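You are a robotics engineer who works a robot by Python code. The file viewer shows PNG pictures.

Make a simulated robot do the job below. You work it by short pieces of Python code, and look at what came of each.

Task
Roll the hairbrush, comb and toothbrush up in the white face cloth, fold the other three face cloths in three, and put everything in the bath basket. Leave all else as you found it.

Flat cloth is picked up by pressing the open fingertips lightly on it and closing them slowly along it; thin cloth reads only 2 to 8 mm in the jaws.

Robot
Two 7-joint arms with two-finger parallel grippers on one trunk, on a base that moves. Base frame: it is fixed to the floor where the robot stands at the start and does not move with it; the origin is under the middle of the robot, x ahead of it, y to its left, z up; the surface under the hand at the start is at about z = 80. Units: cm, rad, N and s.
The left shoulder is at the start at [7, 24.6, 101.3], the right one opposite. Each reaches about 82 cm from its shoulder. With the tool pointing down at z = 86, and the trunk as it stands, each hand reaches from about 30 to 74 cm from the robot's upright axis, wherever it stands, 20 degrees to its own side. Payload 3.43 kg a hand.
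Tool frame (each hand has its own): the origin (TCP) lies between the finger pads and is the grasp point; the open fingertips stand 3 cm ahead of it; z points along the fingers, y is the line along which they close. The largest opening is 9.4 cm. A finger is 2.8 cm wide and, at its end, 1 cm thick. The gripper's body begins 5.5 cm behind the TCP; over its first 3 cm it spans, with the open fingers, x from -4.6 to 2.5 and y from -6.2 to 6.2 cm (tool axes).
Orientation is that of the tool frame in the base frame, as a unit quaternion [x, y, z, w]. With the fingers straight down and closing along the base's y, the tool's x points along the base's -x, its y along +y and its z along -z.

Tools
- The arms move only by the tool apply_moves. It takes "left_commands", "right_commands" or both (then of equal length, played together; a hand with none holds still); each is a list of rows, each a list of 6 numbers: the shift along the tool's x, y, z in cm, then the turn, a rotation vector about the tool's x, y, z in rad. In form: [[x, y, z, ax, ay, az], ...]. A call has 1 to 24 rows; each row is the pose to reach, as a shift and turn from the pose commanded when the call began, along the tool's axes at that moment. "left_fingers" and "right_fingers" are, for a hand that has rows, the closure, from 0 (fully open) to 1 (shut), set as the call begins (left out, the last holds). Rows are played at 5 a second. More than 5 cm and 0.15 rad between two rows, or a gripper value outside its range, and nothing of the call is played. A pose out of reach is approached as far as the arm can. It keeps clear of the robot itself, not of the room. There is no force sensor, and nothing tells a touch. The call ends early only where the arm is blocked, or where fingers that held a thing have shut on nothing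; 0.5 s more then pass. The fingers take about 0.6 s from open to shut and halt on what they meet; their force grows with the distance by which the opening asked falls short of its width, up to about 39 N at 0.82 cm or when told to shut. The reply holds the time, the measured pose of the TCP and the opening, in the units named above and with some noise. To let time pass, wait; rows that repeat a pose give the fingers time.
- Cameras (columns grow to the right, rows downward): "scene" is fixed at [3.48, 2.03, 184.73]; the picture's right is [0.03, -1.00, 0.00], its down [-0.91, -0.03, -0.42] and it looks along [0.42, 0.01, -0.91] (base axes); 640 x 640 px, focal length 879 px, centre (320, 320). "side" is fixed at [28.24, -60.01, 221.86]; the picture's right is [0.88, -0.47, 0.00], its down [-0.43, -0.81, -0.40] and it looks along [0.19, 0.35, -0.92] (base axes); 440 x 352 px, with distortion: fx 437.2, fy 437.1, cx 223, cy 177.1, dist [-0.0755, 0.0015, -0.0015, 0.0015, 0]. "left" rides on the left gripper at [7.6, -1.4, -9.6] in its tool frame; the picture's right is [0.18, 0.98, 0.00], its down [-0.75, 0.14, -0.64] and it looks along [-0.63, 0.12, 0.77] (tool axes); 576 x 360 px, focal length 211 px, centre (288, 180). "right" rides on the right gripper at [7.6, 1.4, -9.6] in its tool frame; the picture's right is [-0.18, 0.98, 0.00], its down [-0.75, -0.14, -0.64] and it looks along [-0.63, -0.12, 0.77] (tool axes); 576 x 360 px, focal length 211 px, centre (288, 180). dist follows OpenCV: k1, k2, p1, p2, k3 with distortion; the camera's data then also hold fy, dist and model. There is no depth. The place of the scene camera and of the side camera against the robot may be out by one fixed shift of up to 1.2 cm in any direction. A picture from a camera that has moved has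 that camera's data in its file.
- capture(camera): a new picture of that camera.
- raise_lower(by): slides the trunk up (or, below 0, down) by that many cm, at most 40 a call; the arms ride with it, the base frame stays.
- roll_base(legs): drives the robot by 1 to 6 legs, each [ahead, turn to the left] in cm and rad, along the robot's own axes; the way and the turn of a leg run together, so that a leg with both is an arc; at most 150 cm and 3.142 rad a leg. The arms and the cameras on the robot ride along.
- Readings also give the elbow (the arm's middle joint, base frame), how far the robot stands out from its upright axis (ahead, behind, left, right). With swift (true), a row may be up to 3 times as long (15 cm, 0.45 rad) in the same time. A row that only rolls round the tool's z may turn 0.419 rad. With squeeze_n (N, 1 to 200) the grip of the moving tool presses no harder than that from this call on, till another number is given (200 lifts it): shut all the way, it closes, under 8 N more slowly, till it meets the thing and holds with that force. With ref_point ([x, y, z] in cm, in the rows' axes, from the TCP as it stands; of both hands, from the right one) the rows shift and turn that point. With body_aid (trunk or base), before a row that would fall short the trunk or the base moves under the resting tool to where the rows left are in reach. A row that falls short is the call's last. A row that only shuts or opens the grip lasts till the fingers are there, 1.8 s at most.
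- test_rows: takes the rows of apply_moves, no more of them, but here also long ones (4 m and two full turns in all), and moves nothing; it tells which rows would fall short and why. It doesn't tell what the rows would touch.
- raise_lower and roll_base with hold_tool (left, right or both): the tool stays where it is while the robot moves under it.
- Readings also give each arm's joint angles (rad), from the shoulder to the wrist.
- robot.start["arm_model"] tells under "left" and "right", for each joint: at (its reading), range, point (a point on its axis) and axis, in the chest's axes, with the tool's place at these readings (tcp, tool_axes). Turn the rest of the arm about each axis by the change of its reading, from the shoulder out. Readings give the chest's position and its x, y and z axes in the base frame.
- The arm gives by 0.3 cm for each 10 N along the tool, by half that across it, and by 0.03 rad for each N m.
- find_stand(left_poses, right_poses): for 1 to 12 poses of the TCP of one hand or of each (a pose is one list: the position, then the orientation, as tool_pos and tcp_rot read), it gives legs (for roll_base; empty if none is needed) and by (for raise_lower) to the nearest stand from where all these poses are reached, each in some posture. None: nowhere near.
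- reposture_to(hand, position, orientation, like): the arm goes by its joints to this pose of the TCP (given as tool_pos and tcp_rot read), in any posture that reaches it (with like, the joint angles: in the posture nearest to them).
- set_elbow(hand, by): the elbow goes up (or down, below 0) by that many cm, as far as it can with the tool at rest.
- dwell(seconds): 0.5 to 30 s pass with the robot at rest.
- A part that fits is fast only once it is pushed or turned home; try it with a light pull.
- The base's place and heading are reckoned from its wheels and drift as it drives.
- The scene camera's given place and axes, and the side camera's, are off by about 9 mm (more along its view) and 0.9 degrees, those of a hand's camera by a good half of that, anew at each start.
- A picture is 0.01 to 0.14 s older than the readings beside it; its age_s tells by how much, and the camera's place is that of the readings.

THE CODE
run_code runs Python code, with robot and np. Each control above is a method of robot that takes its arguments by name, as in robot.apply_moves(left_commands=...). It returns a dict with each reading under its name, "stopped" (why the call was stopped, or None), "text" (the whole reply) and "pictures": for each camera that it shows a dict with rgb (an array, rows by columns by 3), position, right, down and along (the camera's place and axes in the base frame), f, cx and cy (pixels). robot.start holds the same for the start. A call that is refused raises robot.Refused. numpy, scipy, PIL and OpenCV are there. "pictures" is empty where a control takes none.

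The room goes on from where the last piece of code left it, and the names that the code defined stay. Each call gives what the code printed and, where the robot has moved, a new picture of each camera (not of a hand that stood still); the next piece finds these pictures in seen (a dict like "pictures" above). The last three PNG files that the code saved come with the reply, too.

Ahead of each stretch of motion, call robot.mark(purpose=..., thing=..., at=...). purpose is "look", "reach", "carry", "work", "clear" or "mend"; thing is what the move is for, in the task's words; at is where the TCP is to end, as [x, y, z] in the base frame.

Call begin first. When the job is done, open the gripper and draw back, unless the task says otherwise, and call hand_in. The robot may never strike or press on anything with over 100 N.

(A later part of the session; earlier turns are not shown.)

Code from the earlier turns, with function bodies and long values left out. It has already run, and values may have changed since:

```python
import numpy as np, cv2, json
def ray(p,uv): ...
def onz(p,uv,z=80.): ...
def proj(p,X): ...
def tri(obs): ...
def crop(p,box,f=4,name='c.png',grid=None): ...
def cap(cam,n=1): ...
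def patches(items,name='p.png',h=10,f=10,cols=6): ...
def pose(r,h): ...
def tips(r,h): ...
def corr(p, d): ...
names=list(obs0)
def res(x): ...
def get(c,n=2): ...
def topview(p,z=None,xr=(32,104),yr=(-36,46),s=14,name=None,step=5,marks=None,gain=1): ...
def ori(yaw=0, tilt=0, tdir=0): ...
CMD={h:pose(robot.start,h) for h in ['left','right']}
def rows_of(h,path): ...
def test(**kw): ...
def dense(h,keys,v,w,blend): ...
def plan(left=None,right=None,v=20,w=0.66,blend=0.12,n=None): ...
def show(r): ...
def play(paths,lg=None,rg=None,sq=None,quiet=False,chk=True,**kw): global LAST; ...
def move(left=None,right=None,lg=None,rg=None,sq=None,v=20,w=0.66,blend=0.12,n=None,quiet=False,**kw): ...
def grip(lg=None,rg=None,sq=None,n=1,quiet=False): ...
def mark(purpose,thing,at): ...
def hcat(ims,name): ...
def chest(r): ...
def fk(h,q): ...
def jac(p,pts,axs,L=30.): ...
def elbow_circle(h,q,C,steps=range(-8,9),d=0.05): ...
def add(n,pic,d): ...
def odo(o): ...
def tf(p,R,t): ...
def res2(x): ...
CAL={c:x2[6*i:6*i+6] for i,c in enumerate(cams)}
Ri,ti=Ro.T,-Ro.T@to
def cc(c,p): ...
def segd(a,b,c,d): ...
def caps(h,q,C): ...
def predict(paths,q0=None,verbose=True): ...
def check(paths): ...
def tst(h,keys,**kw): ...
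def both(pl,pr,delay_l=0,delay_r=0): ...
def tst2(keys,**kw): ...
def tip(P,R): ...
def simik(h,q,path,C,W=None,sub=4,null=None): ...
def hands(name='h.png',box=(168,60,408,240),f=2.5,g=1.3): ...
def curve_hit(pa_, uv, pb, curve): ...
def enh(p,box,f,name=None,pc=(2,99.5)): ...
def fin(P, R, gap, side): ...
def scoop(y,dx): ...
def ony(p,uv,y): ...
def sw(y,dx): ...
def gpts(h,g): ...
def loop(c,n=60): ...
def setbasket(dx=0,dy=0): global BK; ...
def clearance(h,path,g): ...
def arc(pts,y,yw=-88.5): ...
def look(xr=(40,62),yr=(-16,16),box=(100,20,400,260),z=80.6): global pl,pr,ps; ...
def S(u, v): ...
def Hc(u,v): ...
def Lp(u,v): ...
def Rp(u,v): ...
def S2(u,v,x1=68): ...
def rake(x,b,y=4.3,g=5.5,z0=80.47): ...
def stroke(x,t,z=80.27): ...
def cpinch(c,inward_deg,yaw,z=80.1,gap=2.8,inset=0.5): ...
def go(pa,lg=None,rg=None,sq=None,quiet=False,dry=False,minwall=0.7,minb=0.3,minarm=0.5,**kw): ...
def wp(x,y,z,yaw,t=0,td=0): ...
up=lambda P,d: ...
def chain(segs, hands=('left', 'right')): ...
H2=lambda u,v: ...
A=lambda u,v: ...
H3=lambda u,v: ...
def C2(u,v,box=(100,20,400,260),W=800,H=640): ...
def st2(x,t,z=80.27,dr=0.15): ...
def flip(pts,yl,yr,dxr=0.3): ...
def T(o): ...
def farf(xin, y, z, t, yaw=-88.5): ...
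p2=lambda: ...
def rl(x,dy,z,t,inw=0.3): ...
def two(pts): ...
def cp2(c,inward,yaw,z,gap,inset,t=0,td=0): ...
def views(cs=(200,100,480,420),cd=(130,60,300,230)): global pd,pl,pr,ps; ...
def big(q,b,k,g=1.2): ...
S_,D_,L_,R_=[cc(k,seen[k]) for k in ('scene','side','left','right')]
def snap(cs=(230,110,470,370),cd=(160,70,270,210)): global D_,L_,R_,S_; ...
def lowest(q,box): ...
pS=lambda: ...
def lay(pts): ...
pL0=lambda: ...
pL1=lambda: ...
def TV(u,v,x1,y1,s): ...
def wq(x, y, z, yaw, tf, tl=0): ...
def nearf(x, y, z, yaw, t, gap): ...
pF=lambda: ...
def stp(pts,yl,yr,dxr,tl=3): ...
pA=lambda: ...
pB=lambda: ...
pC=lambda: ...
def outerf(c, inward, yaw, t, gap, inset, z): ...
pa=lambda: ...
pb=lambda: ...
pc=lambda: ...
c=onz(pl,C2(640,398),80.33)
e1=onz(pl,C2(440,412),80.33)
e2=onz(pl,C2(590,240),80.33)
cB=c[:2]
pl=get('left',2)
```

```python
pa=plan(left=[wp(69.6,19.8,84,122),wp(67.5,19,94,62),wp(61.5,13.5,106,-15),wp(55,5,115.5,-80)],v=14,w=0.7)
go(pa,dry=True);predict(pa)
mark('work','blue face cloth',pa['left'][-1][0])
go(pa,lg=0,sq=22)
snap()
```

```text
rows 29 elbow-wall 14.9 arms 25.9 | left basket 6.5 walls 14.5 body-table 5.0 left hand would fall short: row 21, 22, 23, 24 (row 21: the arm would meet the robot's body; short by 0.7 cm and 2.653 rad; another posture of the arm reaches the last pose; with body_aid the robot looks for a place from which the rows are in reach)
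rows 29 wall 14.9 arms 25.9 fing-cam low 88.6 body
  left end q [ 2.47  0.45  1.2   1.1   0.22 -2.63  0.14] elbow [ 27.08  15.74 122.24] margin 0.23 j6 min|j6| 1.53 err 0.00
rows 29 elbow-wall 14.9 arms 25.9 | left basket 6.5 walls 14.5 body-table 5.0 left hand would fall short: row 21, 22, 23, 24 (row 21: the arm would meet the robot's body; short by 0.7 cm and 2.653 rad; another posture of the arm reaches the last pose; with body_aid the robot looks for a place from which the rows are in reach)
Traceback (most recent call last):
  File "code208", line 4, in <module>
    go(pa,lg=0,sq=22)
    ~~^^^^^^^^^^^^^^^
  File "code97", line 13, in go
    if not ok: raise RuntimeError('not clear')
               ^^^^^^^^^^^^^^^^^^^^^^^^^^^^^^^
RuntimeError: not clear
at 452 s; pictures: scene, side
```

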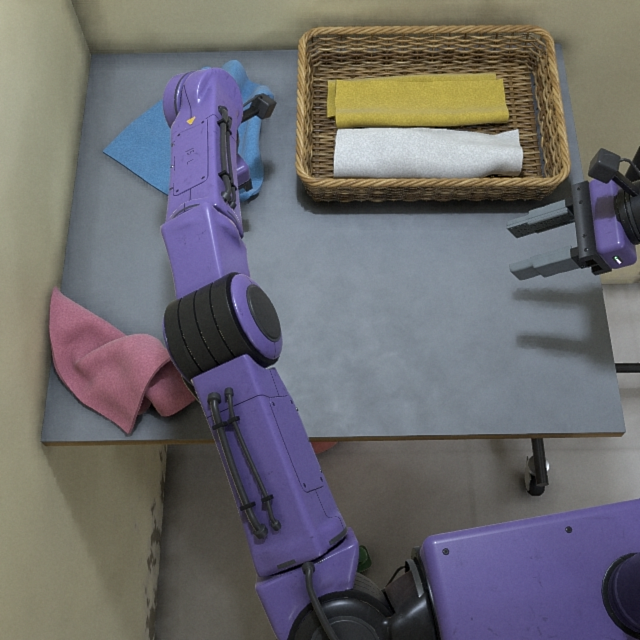

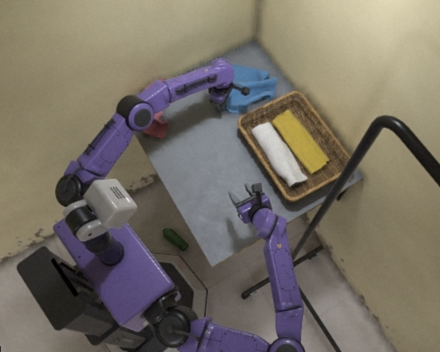

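```python
C={}
C['a']=[wp(69.6,19.8,84,118),wp(68,19,91,40,8,0),wp(64,15.5,100,-40,14,0),wp(59.5,10.5,108,-75,10,0),wp(55,5,115.5,-85,5,0)]
C['b']=[wp(69.6,19.8,84,118),wp(67.5,19,94,55,10,0),wp(62.5,14,104,-20,22,0),wp(58.5,9.5,110.5,-62,18,0),wp(55,5,115.5,-85,8,0)]
for k,v in C.items():
    pa=plan(left=v,v=14,w=0.7);print(k);go(pa,dry=True);predict(pa)
    print(robot.test_rows(left_commands=rows_of('left',pa['left'][-24:]))['text'][:400])
```

```text
a
rows 32 elbow-wall 10.2 arms 25.9 | left basket 6.5 walls 14.5 body-table 4.9 left hand would fall short: row 19, 20, 21, 22, 23, 24 (row 19: the arm would meet the robot's body; short by 0.9 cm and 2.356 rad; another posture of the arm reaches the last pose; with body_aid the robot looks for a place from which the rows are in reach)
rows 32 wall 10.2 arms 25.9 fing-cam low 88.6 body
  left end q [ 2.58  0.48  1.08  1.2   0.07 -2.36 -0.17] elbow [ 24.66  16.26 123.51] margin 0.39 j1 min|j6| 1.52 err 0.00
left hand would fall short: row 17, 18, 19, 20, 21, 22, 23, 24 (row 17: the arm would meet the robot's body; short by 0.9 cm and 2.356 rad; another posture of the arm reaches the last pose; with body_aid the robot looks for a place from which the rows are in reach)
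b
rows 30 elbow-wall 9.4 arms 25.9 | left basket 6.5 walls 14.5 body-table 4.9 left hand would fall short: row 20, 21, 22, 23, 24 (row 20: the arm would meet the robot's body; short by 0.6 cm and 2.496 rad; another posture of the arm reaches the last pose; with body_aid the robot looks for a place from which the rows are in reach)
rows 30 wall 9.4 arms 25.9 fing-cam low 88.6 body
  left end q [ 2.59  0.52  1.11  1.26 -0.02 -2.29 -0.19] elbow [ 23.97  17.22 123.28] margin 0.38 j1 min|j6| 1.51 err 0.00
left hand would fall short: row 19, 20, 21, 22, 23, 24 (row 19: the arm would meet the robot's body; short by 0.6 cm and 2.496 rad; another posture of the arm reaches the last pose; with body_aid the robot looks for a place from which the rows are in reach)
at 452 s; pictures: scene, side
```

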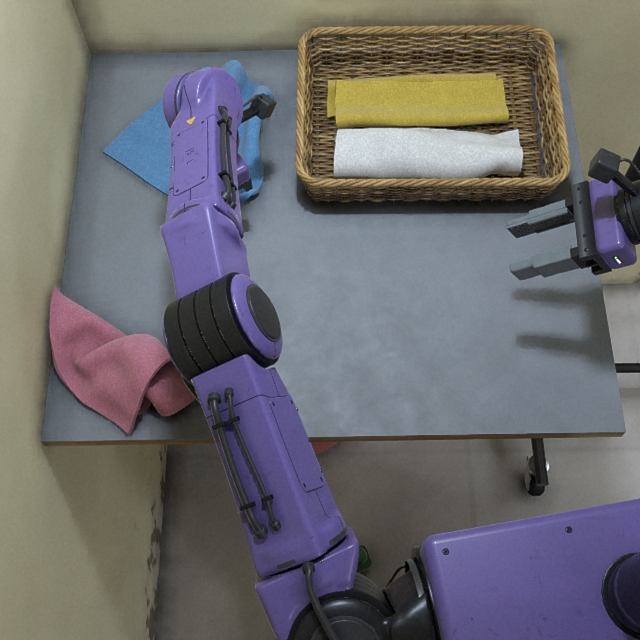

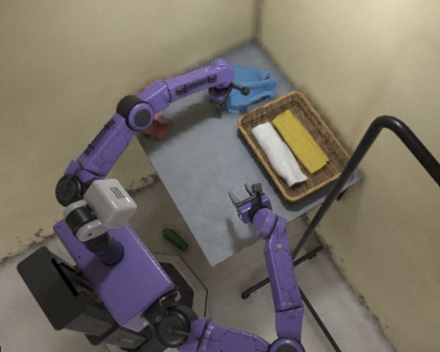

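```python
_rows_of0=rows_of
def rows_of(h,pa):
    rows=np.array(_rows_of0(h,pa),float);prev=np.zeros(3)
    for r_ in rows:
        v=r_[3:].copy();a=np.linalg.norm(v)
        if a>1e-6:
            alt=v/a*(a-2*np.pi)
            if np.linalg.norm(alt-prev)<np.linalg.norm(v-prev): r_[3:]=alt
        prev=r_[3:].copy()
    return rows.tolist()
C['0']=[wp(69.6,19.8,84,122),wp(67.5,19,94,62),wp(61.5,13.5,106,-15),wp(55,5,115.5,-80)]
for k,v in C.items():
    pa=plan(left=v,v=14,w=0.7);print(k);go(pa,dry=True)
```

```text
a
rows 32 elbow-wall 10.2 arms 25.9 | left basket 6.5 walls 14.5 body-table 4.9 
b
rows 30 elbow-wall 9.4 arms 25.9 | left basket 6.5 walls 14.5 body-table 4.9 
0
rows 29 elbow-wall 14.9 arms 25.9 | left basket 6.5 walls 14.5 body-table 5.0
at 452 s; pictures: scene, side
```

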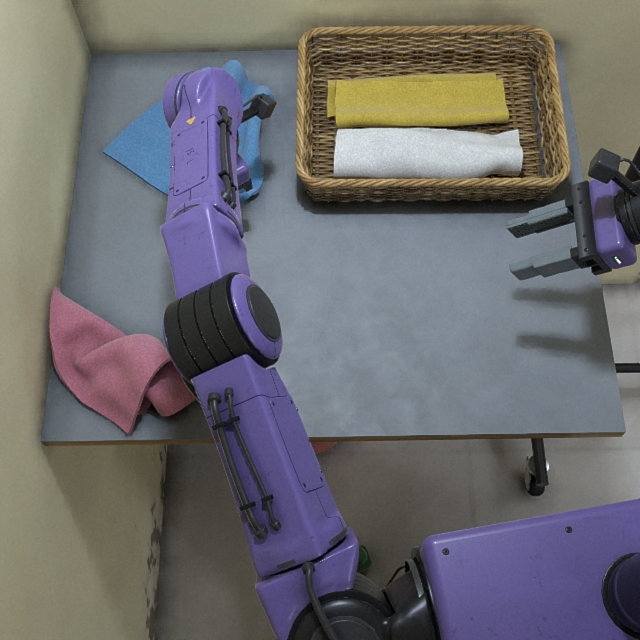

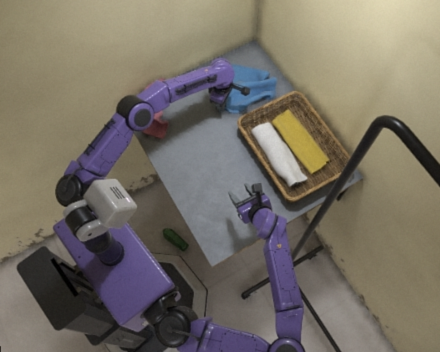

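```python
pa=plan(left=C['0'],v=14,w=0.7)
mark('work','blue face cloth',pa['left'][-1][0])
go(pa,lg=0,sq=22)
snap()
```

```text
rows 29 elbow-wall 14.9 arms 25.9 | left basket 6.5 walls 14.5 body-table 5.0 
t=459.0 
 left: [ 55.06   4.99 118.55] err [ 0.06 -0.01  0.05] rot 0.2 gap 0.48 elbow [26.5, 15.2, 123.0] q [ 2.52  0.43  1.11  1.09  0.22 -2.57  0.06]
 right: [ 56.09 -19.47  94.65] err [ 0.09 -0.01 -0.07] rot 0.1 gap 4.62 elbow [42.3, -65.7, 106.0] q [ 1.87  1.04  1.37  2.1   1.98  0.77 -0.76] 
 chest [9.74, -23.16, 101.49] base [9.82, -23.08, 0.194] out [55.0, 27.0, 42.0, 55.0]
at 461 s; pictures: scene, left, side, a.png, b.png
```

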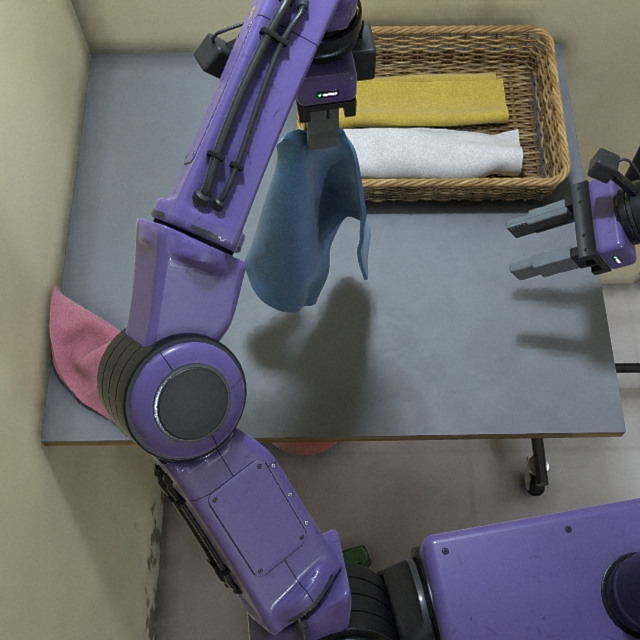

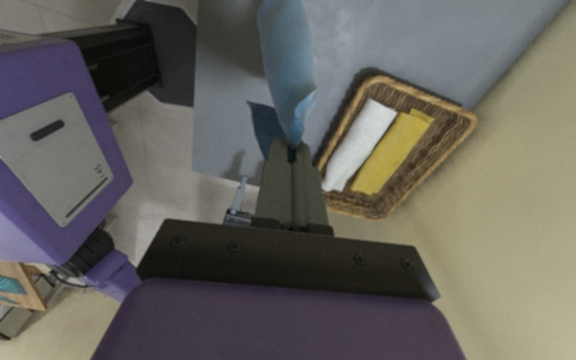

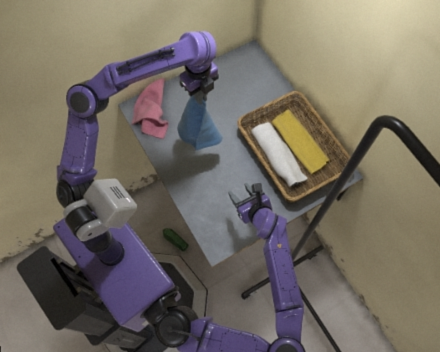

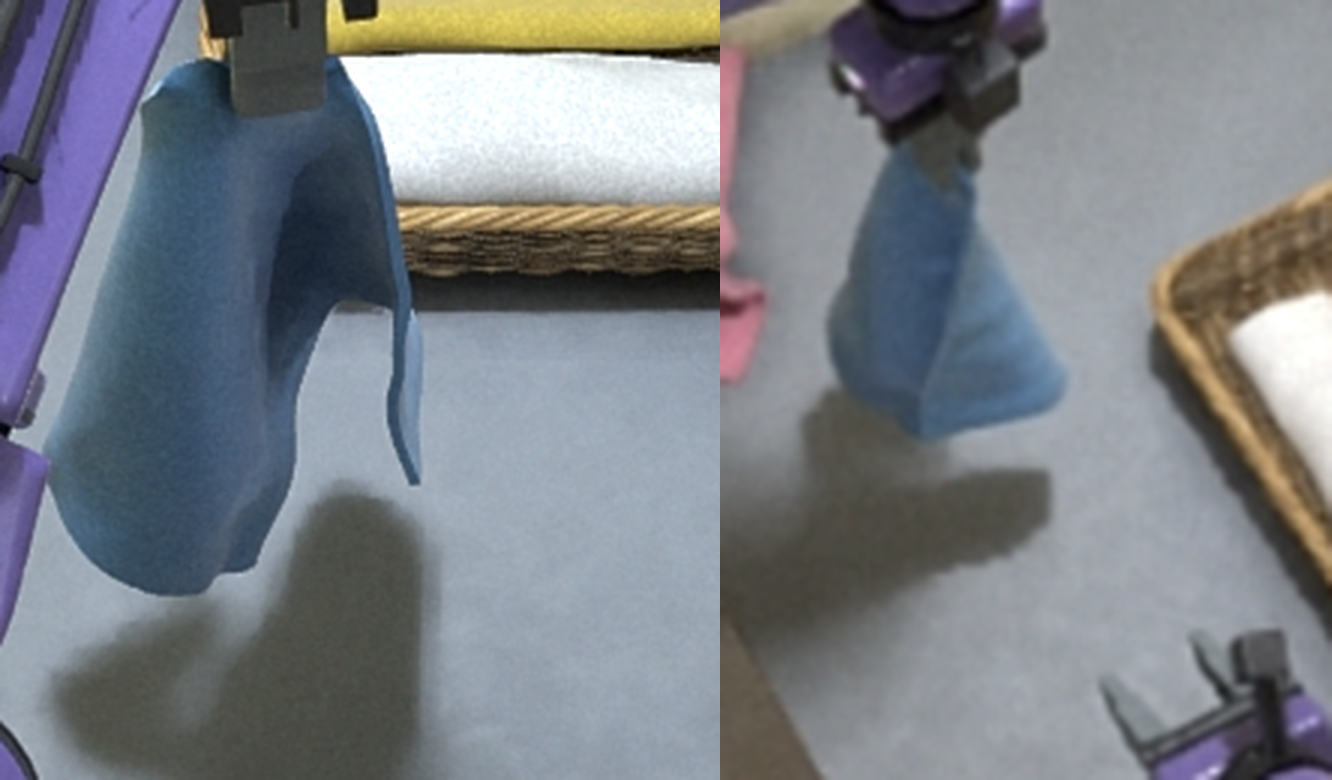

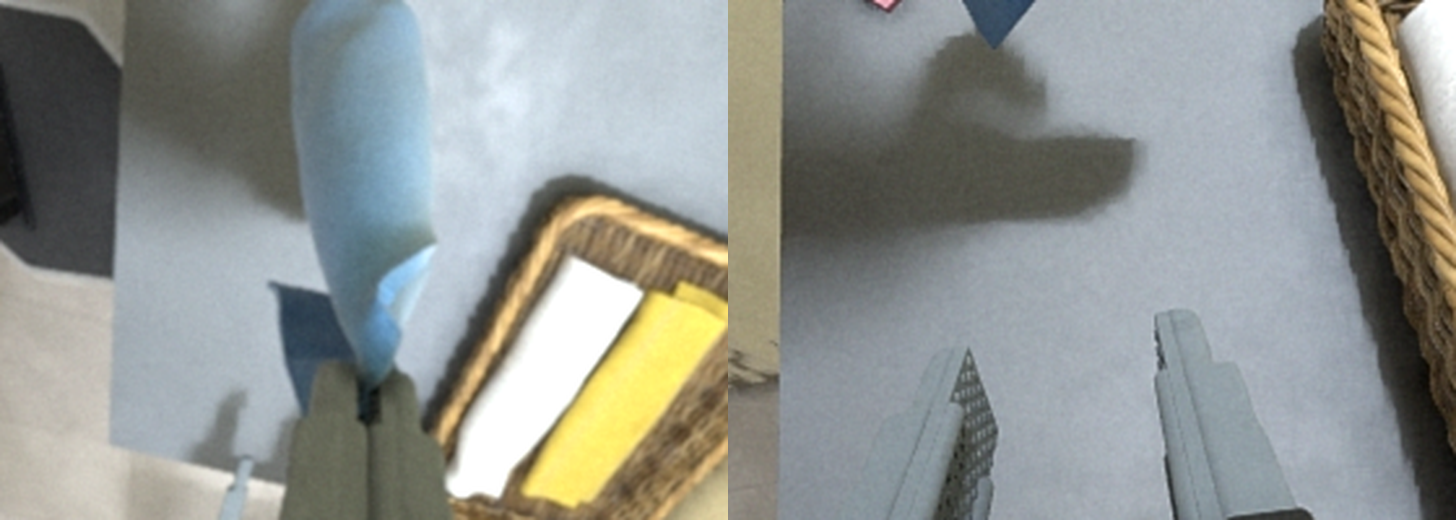

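```python
print(T([(S_,(368.3,271)),(L_,(254.6,108.8)),(D_,(196.3,148.4))]))
print(T([(S_,(366,211)),(D_,(222,139))]))
import time
time.sleep(3)
snap()
big(R_,(100,0,476,200),3,1.3).save('c.png')
```

```text
(array([50.8 ,  0.27, 97.2 ]), array([0.16, 0.67, 0.6 ]))
(array([59.5 ,  0.46, 95.66]), array([0.05, 0.05]))
at 467 s; pictures: a.png, b.png, c.png
```

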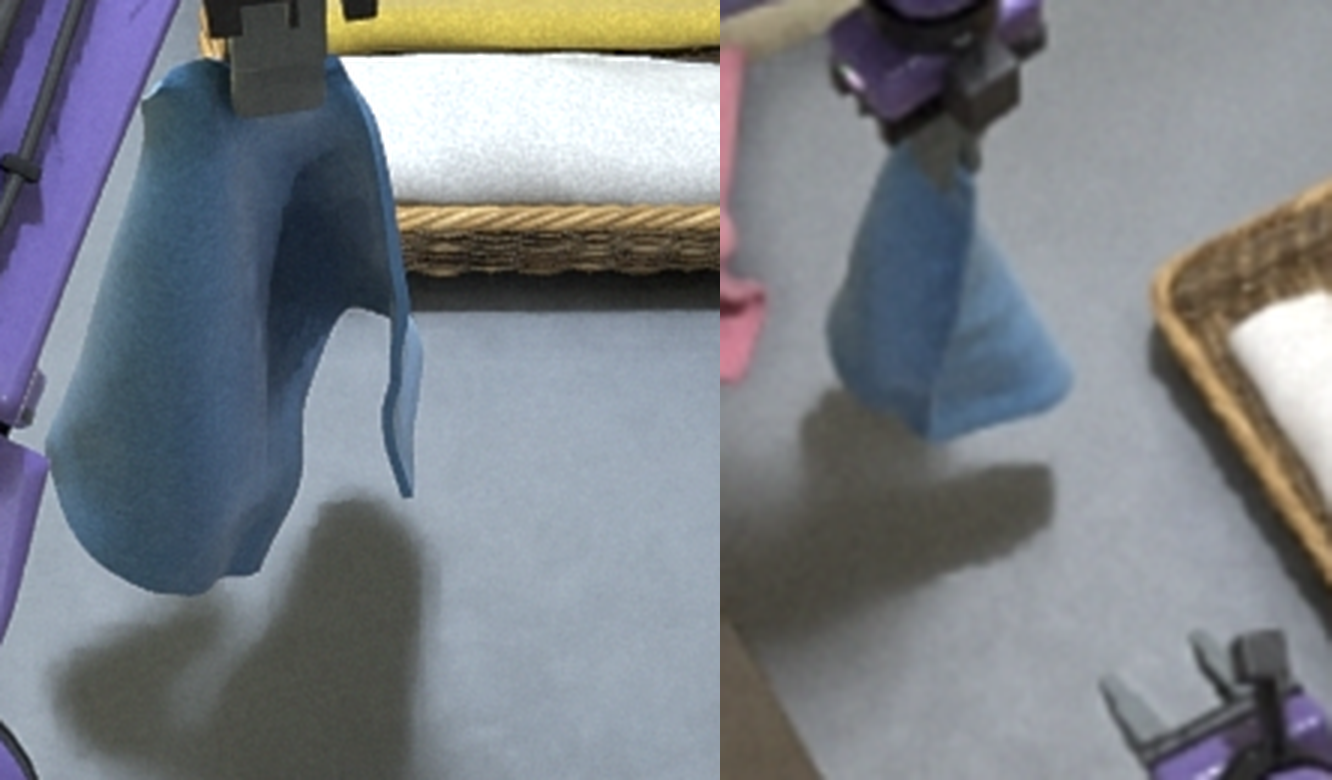

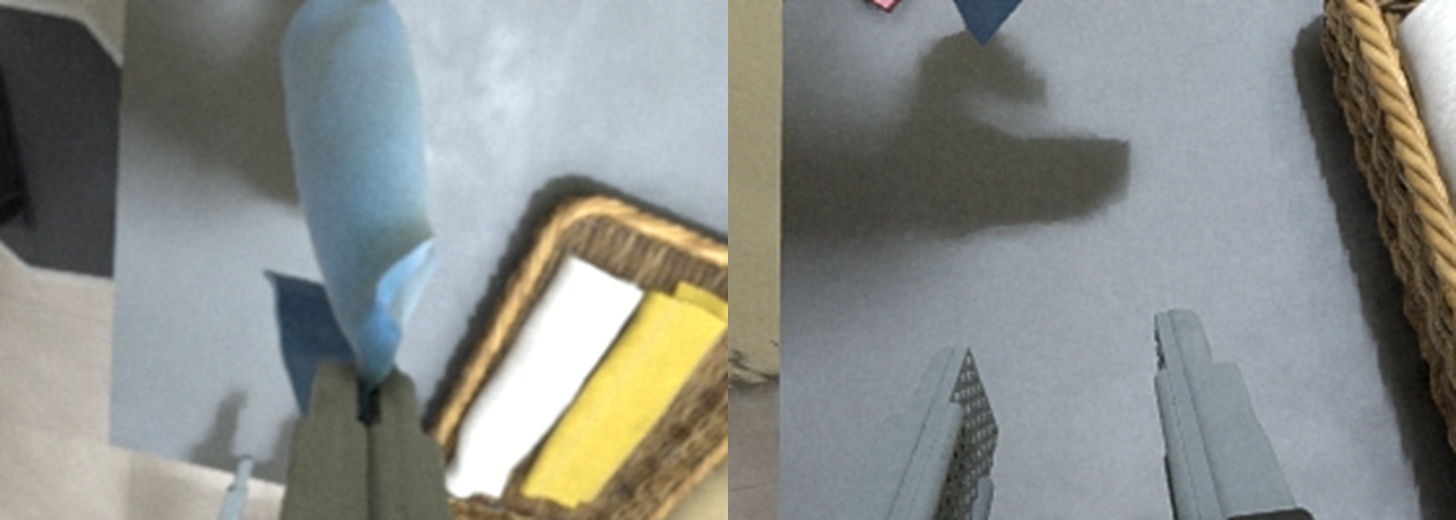

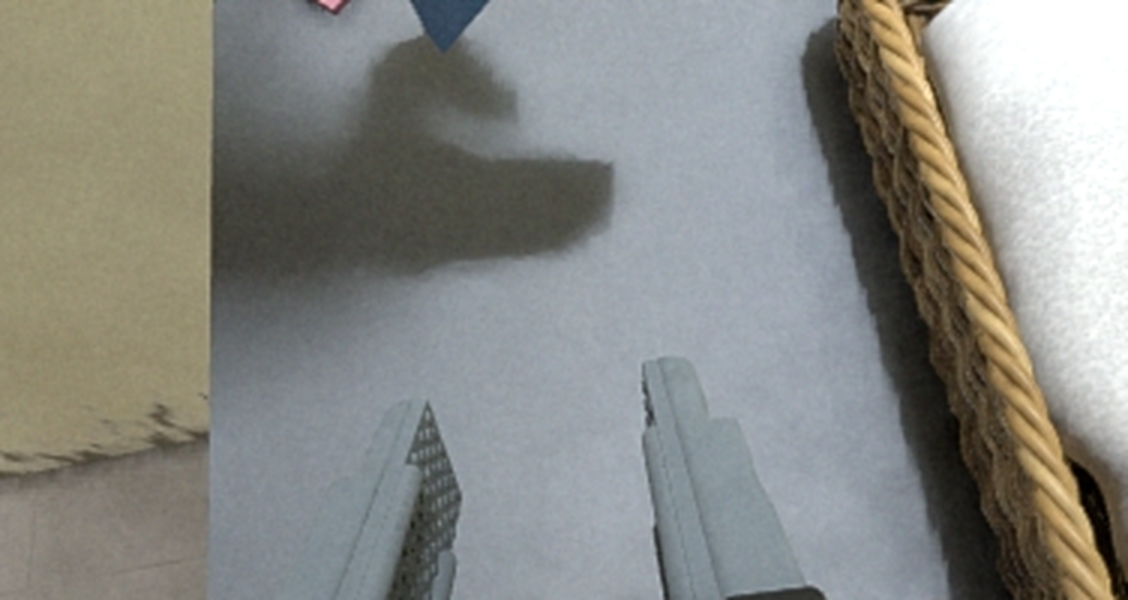

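```python
c=T([(S_,(230+406/3,110+496/3)),(L_,(150+264/2.6,272/2.6)),(D_,(160+(932-720)/5.571,70+441/5.571))]);print(c)
c=c[0]
for dl,td in ((0,0),(0,20),(20,30),(40,45),(60,60),(90,90)):
    a=np.radians(dl);rel=c[:2]-[55,5];cc=np.array([55,5])+np.array([[np.cos(a),-np.sin(a)],[np.sin(a),np.cos(a)]])@rel
    d=np.array([np.cos(np.radians(td)),np.sin(np.radians(td))])
    pre=cc-3.5*d;g=cc+2.8*d
    pa=plan(left=[wp(55,5,115.5,-80+dl+0.1)],right=[wp(pre[0]-2*d[0],pre[1]-2*d[1]-2,97.5,-180+td,75,td),wp(*g,c[2]+1.7,-180+td,75,td)])
    print('---',dl,td,cc);go(pa,dry=True);predict(pa)
```

```text
(array([50.74,  0.37, 96.35]), array([0.17, 0.16, 0.05]))
--- 0 0 [50.74  0.37]
rows 17 elbow-wall 17.2 arms 0.6 | left basket 32.0 walls 25.2 body-table 39.5 | right basket 12.1 walls 33.0 body-table 14.2 
rows 17 wall 17.2 arms 0.6 upper-wrist low 95.0 body
  left end q [ 2.52  0.43  1.11  1.1   0.22 -2.56  0.06] elbow [ 26.51  15.27 122.98] margin 0.30 j6 min|j6| 2.56 err 0.00
  right end q [ 2.26 -0.35  1.27  1.61  0.36  2.11  1.39] elbow [ 39.32 -29.43 117.51] margin 0.02 j2 min|j6| 0.50 err 0.00
--- 0 20 [50.74  0.37]
rows 14 elbow-wall 17.2 arms 7.4 | left basket 32.0 walls 25.2 body-table 39.5 | right basket 12.3 walls 35.7 body-table 14.2 
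rows 14 wall 17.2 arms 7.4 upper-wrist low 95.0 body
  left end q [ 2.52  0.43  1.11  1.1   0.22 -2.56  0.06] elbow [ 26.51  15.27 122.98] margin 0.30 j6 min|j6| 2.56 err 0.00
  right end q [ 2.14 -0.11  1.33  1.88  0.17  1.87  1.4 ] elbow [ 44.23 -35.2  116.13] margin 0.06 j4 min|j6| 0.48 err 0.00
--- 20 30 [52.58 -0.81]
rows 13 elbow-wall 17.2 arms 11.7 | left basket 31.8 walls 25.2 body-table 39.5 | right basket 12.2 walls 36.7 body-table 14.2 
rows 13 wall 17.2 arms 11.7 fing-cam low 95.0 body
  left end q [ 2.58  0.4   1.    1.1   0.24 -2.48  0.3 ] elbow [ 25.73  14.39 123.99] margin 0.30 j6 min|j6| 2.48 err 0.00
  right end q [2.02 0.09 1.35 2.   0.07 1.68 1.36] elbow [ 47.34 -40.28 113.58] margin 0.05 j4 min|j6| 0.47 err 0.00
--- 40 45 [54.71 -1.29]
rows 11 elbow-wall 17.2 arms 11.6 | left basket 31.8 walls 25.3 body-table 39.5 | right basket 12.2 walls 37.1 body-table 14.2 
rows 11 wall 17.2 arms 11.6 fing-cam low 95.0 body
  left end q [ 2.63  0.36  0.88  1.1   0.27 -2.41  0.55] elbow [ 25.    13.35 124.94] margin 0.30 j6 min|j6| 2.41 err 0.00
  right end q [1.85 0.32 1.42 2.05 0.06 1.28 1.28] elbow [ 49.59 -46.54 108.96] margin 0.07 j4 min|j6| 0.43 err 0.00
--- 60 60 [56.88 -1.  ]
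rows 10 elbow-wall 17.2 arms 11.4 | left basket 31.8 walls 25.3 body-table 39.5 | right basket 12.0 walls 37.0 body-table 14.2 
rows 10 wall 17.2 arms 11.4 fing-cam low 95.0 body
  left end q [ 2.69  0.32  0.76  1.1   0.32 -2.35  0.81] elbow [ 24.35  12.16 125.82] margin 0.28 j1 min|j6| 2.35 err 0.00
  right end q [1.72 0.46 1.5  1.99 0.25 0.82 1.13] elbow [ 49.96 -50.44 105.3 ] margin 0.18 j4 min|j6| 0.39 err 0.00
--- 90 90 [59.63  0.74]
rows 14 elbow-wall 17.2 arms 11.4 | left basket 31.8 walls 25.3 body-table 39.5 | right basket 10.2 walls 34.7 body-table 14.2 
rows 14 wall 17.2 arms 11.4 fing-cam low 95.0 body
  left end q [ 2.75  0.24  0.6   1.1   0.41 -2.28  1.2 ] elbow [ 23.55  10.14 126.92] margin 0.22 j1 min|j6| 2.28 err 0.00
  right end q [ 1.66  0.44  1.53  1.62  2.2   0.37 -0.76] elbow [ 50.2  -49.94 103.75] margin 0.42 j4 min|j6| 0.37 err 0.00
at 468 s; pictures: scene, side
```

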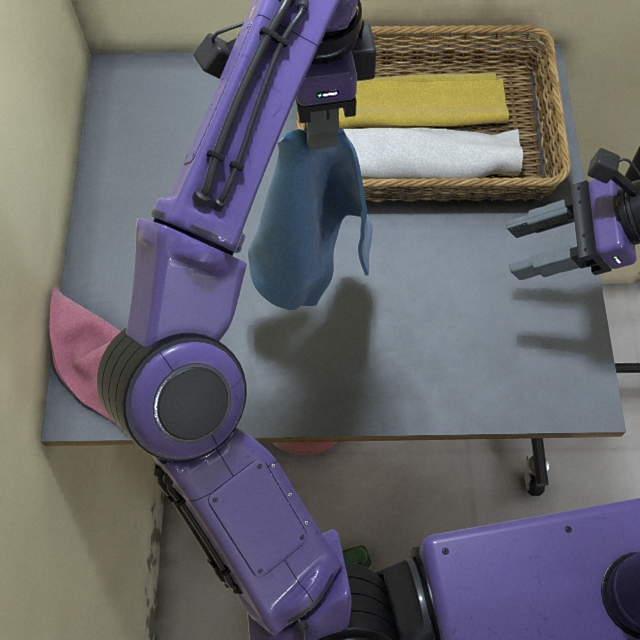

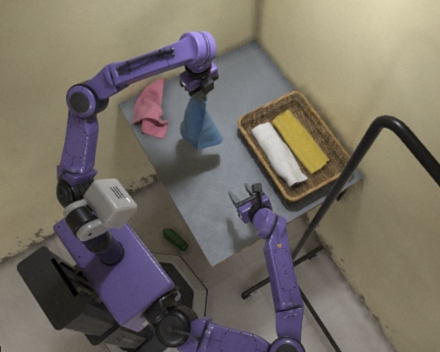

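```python
pa=plan(right=[wp(49.5,-8.5,96.5,-132,66,48),wp(47.6,-1.0,98.6,-160,75,20)],v=16,w=0.6)
go(pa,dry=True);predict(pa)
mark('reach','blue face cloth',wp(53.4,0.7,98.05,-160,75,20)[0])
go(pa,rg=4.2)
snap()
```

```text
rows 13 elbow-wall 17.3 arms 6.0 | right basket 12.2 walls 37.8 body-table 14.2 
rows 13 wall 17.3 arms 6.0 upper-wrist low 95.0 body
  right end q [ 2.29 -0.14  1.37  2.03  0.27  1.98  1.48] elbow [ 41.39 -34.81 119.57] margin 0.06 j4 min|j6| 0.50 err 0.00
rows 13 elbow-wall 17.3 arms 6.0 | right basket 12.2 walls 38.0 body-table 14.2 
t=470.8 
 left: [ 55.03   5.   118.56] err [0.03 0.   0.06] rot 0.3 gap 0.48 elbow [26.5, 15.2, 123.0] q [ 2.52  0.43  1.11  1.09  0.22 -2.57  0.06]
 right: [44.94 -2.   99.25] err [ 0.06 -0.01 -0.13] rot 0.5 gap 4.33 elbow [41.0, -34.8, 120.0] q [ 2.31 -0.14  1.36  2.02  0.3   1.95  1.5 ] 
 chest [9.73, -23.16, 101.52] base [9.82, -23.08, 0.194] out [55.0, 27.0, 42.0, 31.0] 
Traceback (most recent call last):
  File "code214", line 5, in <module>
    snap()
    ~~~~^^
  File "code168", line 6, in snap
    S_,D_,L_,R_=[get(k,1) for k in ('scene','side','left','right')]
                 ~~~^^^^^
  File "code6", line 4, in get
    def get(c,n=2): return cc(c,cap(c,n))
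                           ~~^^^^^^^^^^^^
TypeError: 'numpy.ndarray' object is not callable
at 471 s; pictures: scene, right, side
```

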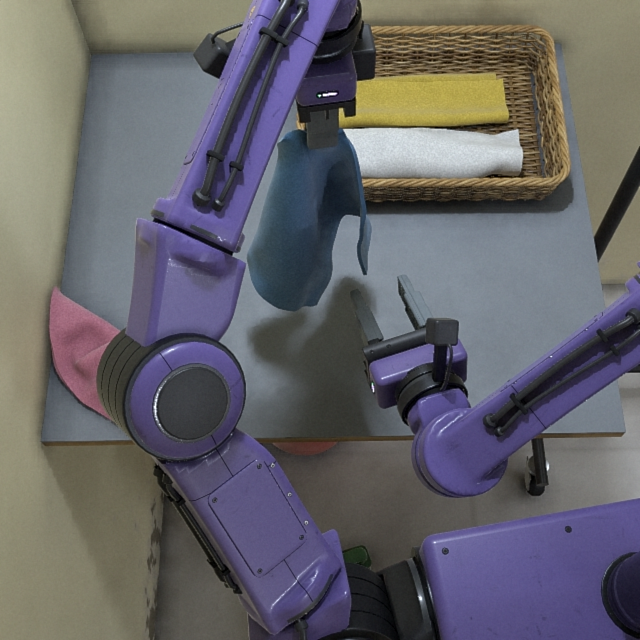

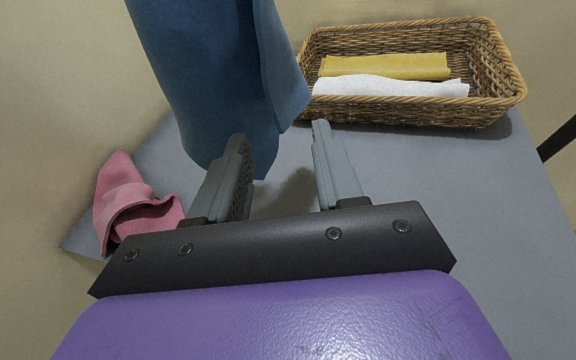

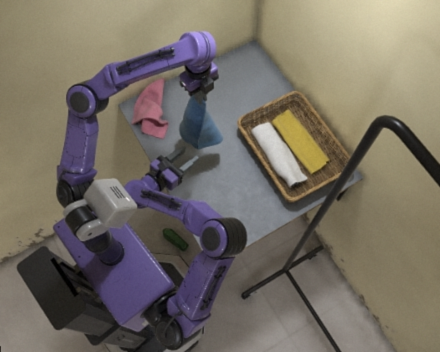

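```python
import linecache,re
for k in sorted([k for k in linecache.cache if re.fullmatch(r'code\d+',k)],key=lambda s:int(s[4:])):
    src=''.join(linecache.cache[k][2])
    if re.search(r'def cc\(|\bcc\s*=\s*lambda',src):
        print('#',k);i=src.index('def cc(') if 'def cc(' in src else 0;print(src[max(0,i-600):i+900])
import types
used=set()
for n,f in list(globals().items()):
    if isinstance(f,types.FunctionType) and f.__globals__ is globals():
        def names(co):
            import dis
            s={i.argval for i in dis.get_instructions(co) if i.opname in('LOAD_GLOBAL',)}
            for k in co.co_consts:
                if isinstance(k,types.CodeType): s|=names(k)
            return s
        used|=names(f.__code__)
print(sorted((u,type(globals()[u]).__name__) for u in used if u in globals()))
```

```text
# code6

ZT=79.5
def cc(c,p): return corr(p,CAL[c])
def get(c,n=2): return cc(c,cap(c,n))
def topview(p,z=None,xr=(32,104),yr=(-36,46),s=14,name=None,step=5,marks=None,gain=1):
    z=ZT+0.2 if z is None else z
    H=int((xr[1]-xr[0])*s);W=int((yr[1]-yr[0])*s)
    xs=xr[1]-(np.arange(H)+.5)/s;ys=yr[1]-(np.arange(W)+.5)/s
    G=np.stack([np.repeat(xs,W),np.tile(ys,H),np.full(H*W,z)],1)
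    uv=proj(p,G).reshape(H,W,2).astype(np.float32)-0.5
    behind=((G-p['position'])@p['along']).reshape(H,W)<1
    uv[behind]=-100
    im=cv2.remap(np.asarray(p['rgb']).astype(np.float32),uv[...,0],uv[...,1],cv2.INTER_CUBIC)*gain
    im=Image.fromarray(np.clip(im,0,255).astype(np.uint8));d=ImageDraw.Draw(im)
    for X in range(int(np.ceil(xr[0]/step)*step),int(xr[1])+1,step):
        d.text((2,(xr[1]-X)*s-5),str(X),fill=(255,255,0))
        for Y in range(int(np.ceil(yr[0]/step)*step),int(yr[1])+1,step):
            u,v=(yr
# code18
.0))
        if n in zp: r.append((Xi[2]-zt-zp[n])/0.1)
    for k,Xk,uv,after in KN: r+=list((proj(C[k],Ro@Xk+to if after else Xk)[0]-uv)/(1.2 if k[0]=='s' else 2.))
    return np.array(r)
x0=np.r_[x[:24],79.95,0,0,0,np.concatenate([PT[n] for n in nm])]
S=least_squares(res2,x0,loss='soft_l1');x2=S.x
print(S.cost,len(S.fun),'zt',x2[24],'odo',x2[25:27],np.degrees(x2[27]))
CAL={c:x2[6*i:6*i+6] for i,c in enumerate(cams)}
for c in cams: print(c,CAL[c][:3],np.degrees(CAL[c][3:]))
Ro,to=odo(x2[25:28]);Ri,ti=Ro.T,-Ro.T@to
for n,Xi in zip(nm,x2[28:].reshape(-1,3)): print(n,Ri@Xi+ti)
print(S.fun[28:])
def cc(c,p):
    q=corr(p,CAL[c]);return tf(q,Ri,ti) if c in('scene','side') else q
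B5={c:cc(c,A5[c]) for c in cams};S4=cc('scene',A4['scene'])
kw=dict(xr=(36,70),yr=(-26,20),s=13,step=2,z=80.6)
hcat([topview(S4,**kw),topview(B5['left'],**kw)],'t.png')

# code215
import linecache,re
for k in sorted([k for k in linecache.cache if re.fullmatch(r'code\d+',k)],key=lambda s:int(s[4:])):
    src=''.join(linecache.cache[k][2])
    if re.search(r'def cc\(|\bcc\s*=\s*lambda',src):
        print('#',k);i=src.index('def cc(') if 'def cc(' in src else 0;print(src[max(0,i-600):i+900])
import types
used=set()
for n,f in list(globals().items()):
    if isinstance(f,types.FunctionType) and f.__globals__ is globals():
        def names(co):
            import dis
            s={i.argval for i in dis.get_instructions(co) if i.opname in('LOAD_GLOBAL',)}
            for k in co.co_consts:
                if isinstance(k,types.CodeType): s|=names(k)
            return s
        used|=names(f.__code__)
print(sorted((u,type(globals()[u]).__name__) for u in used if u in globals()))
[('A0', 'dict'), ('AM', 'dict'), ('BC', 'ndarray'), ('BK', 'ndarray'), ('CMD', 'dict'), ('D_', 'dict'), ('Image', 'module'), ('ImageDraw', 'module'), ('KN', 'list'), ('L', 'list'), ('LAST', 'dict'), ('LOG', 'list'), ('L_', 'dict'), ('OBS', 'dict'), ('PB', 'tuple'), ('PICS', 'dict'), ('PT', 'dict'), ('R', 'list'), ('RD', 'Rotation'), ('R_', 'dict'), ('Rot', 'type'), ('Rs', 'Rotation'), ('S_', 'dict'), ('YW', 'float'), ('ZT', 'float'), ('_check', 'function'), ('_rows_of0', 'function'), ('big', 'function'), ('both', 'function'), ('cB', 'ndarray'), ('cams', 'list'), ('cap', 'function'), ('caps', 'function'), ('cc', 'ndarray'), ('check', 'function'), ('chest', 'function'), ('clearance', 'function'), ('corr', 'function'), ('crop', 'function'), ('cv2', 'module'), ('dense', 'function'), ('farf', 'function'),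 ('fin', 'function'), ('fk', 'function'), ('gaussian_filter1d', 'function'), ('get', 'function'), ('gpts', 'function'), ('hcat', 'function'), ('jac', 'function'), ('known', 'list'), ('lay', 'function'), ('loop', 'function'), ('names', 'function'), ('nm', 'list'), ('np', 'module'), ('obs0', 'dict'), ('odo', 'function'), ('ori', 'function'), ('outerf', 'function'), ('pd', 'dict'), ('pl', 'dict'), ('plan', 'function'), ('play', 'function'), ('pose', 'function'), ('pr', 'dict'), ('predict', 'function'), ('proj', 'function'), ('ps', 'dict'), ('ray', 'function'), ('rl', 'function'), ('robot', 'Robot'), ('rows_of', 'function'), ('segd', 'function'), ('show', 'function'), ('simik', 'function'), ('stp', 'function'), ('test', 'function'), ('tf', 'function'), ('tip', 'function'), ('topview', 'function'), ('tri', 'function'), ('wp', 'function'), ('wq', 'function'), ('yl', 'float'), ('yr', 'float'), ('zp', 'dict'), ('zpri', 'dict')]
at 471 s; pictures: none, as the robot has not moved
```

```python
def cc(c,p):
    q=corr(p,CAL[c]);return tf(q,Ri,ti) if c in('scene','side') else q
old=S_
snap()
print(old['position'],S_['position'],old['along'],S_['along'])
for P in ([50.74,0.37,96.35],):
    print([ (k,np.round(proj(q,np.array(P))[0],1)) for k,q in (('s',S_),('l',L_),('r',R_),('d',D_))])
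```

```text
[  3.3    2.07 183.55] [  3.3    2.07 183.55] [ 0.43  0.03 -0.9 ] [ 0.43  0.03 -0.9 ]
[('s', array([366.2, 274. ])), ('l', array([251.2, 103.7])), ('r', array([281.1, 135.9])), ('d', array([198. , 149.3]))]
at 471 s; pictures: a.png, b.png
```

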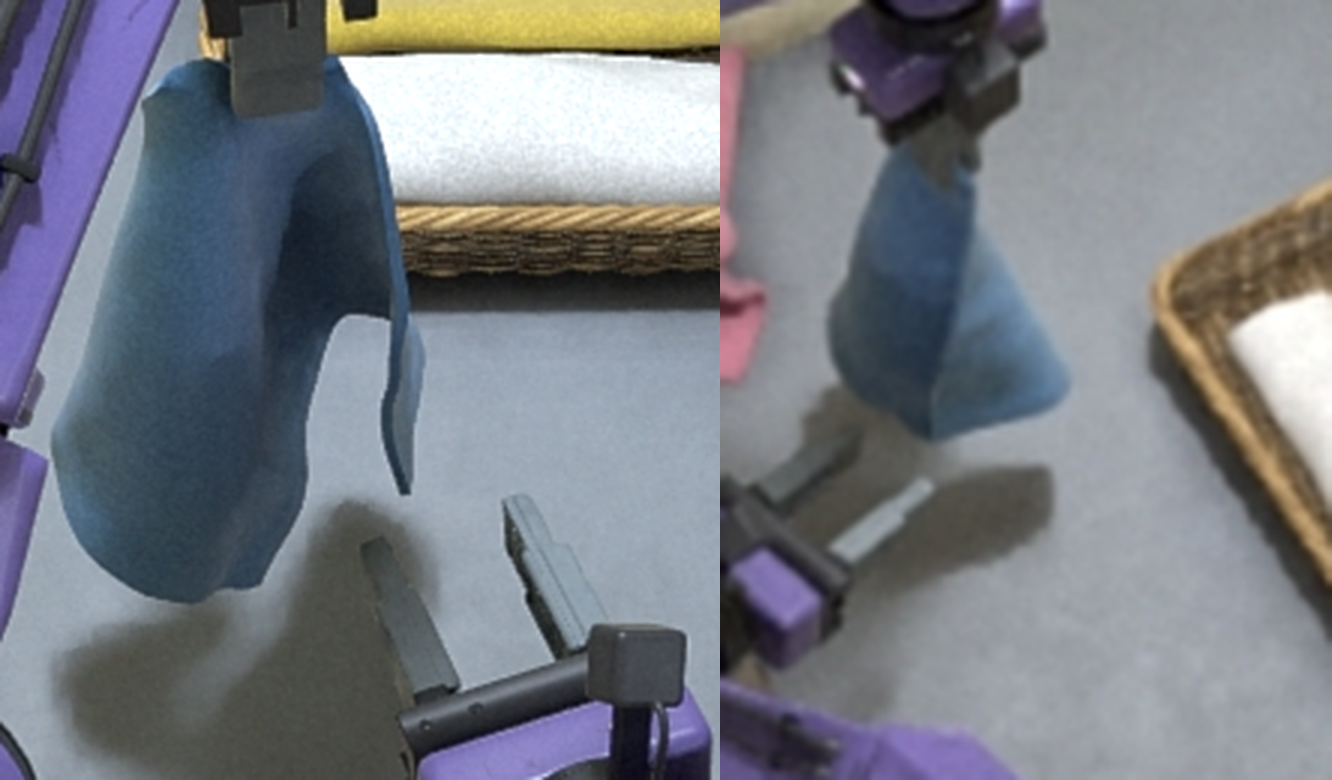

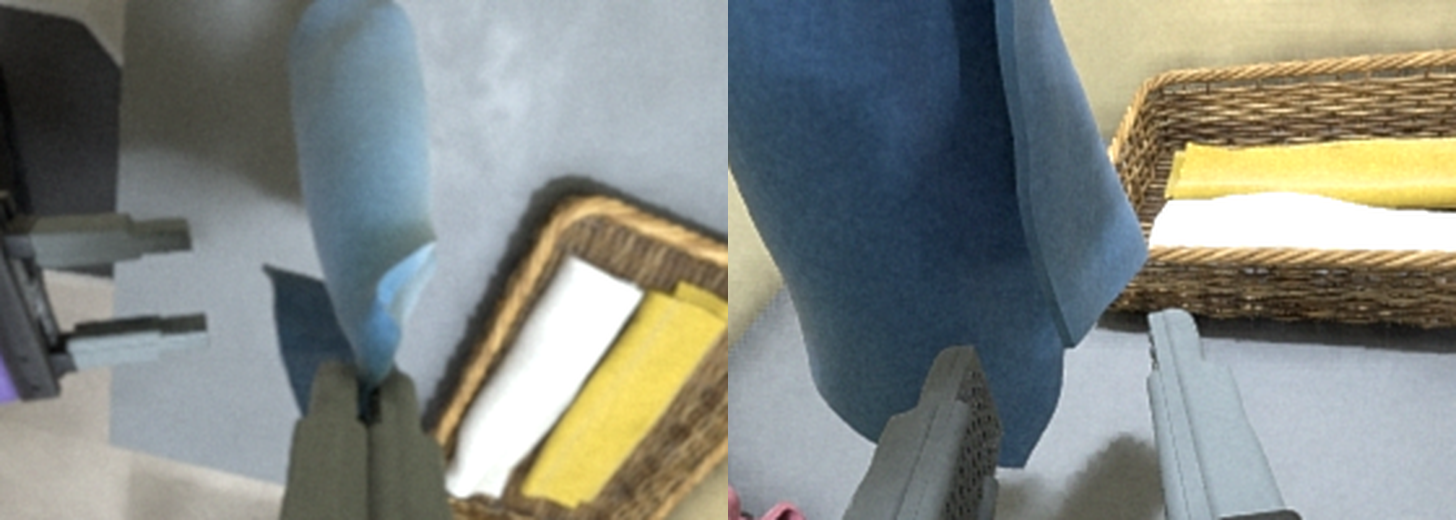

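```python
k_=T([(L_,(150+263/2.6,265/2.6)),(R_,(150+(1069-728)/2.6,347/2.6)),(S_,(230+404/3,110+493/3))]);print(k_)
k_=k_[0]
G_=wp(k_[0]+2.7,k_[1]+0.25,k_[2]+1.7,-160,75,20)
pa=plan(right=[G_],v=9)
go(pa,rg=4.2)
snap()
```

```text
(array([50.76,  0.52, 96.4 ]), array([0.14, 0.21, 0.08]))
rows 6 elbow-wall 17.2 arms 6.3 | right basket 18.7 walls 36.5 body-table 15.9 
t=472.8 
 left: [ 55.02   5.03 118.56] err [0.02 0.03 0.06] rot 0.3 gap 0.48 elbow [26.5, 15.2, 123.0] q [ 2.52  0.43  1.11  1.09  0.22 -2.57  0.06]
 right: [50.84 -0.16 98.83] err [ 0.1   0.06 -0.05] rot 0.5 gap 4.33 elbow [43.2, -35.41, 117.8] q [ 2.21 -0.11  1.29  1.9   0.25  1.81  1.47] 
 chest [9.72, -23.14, 101.52] base [9.82, -23.08, 0.194] out [55.0, 27.0, 42.0, 31.0]
at 473 s; pictures: scene, right, side, a.png, b.png
```

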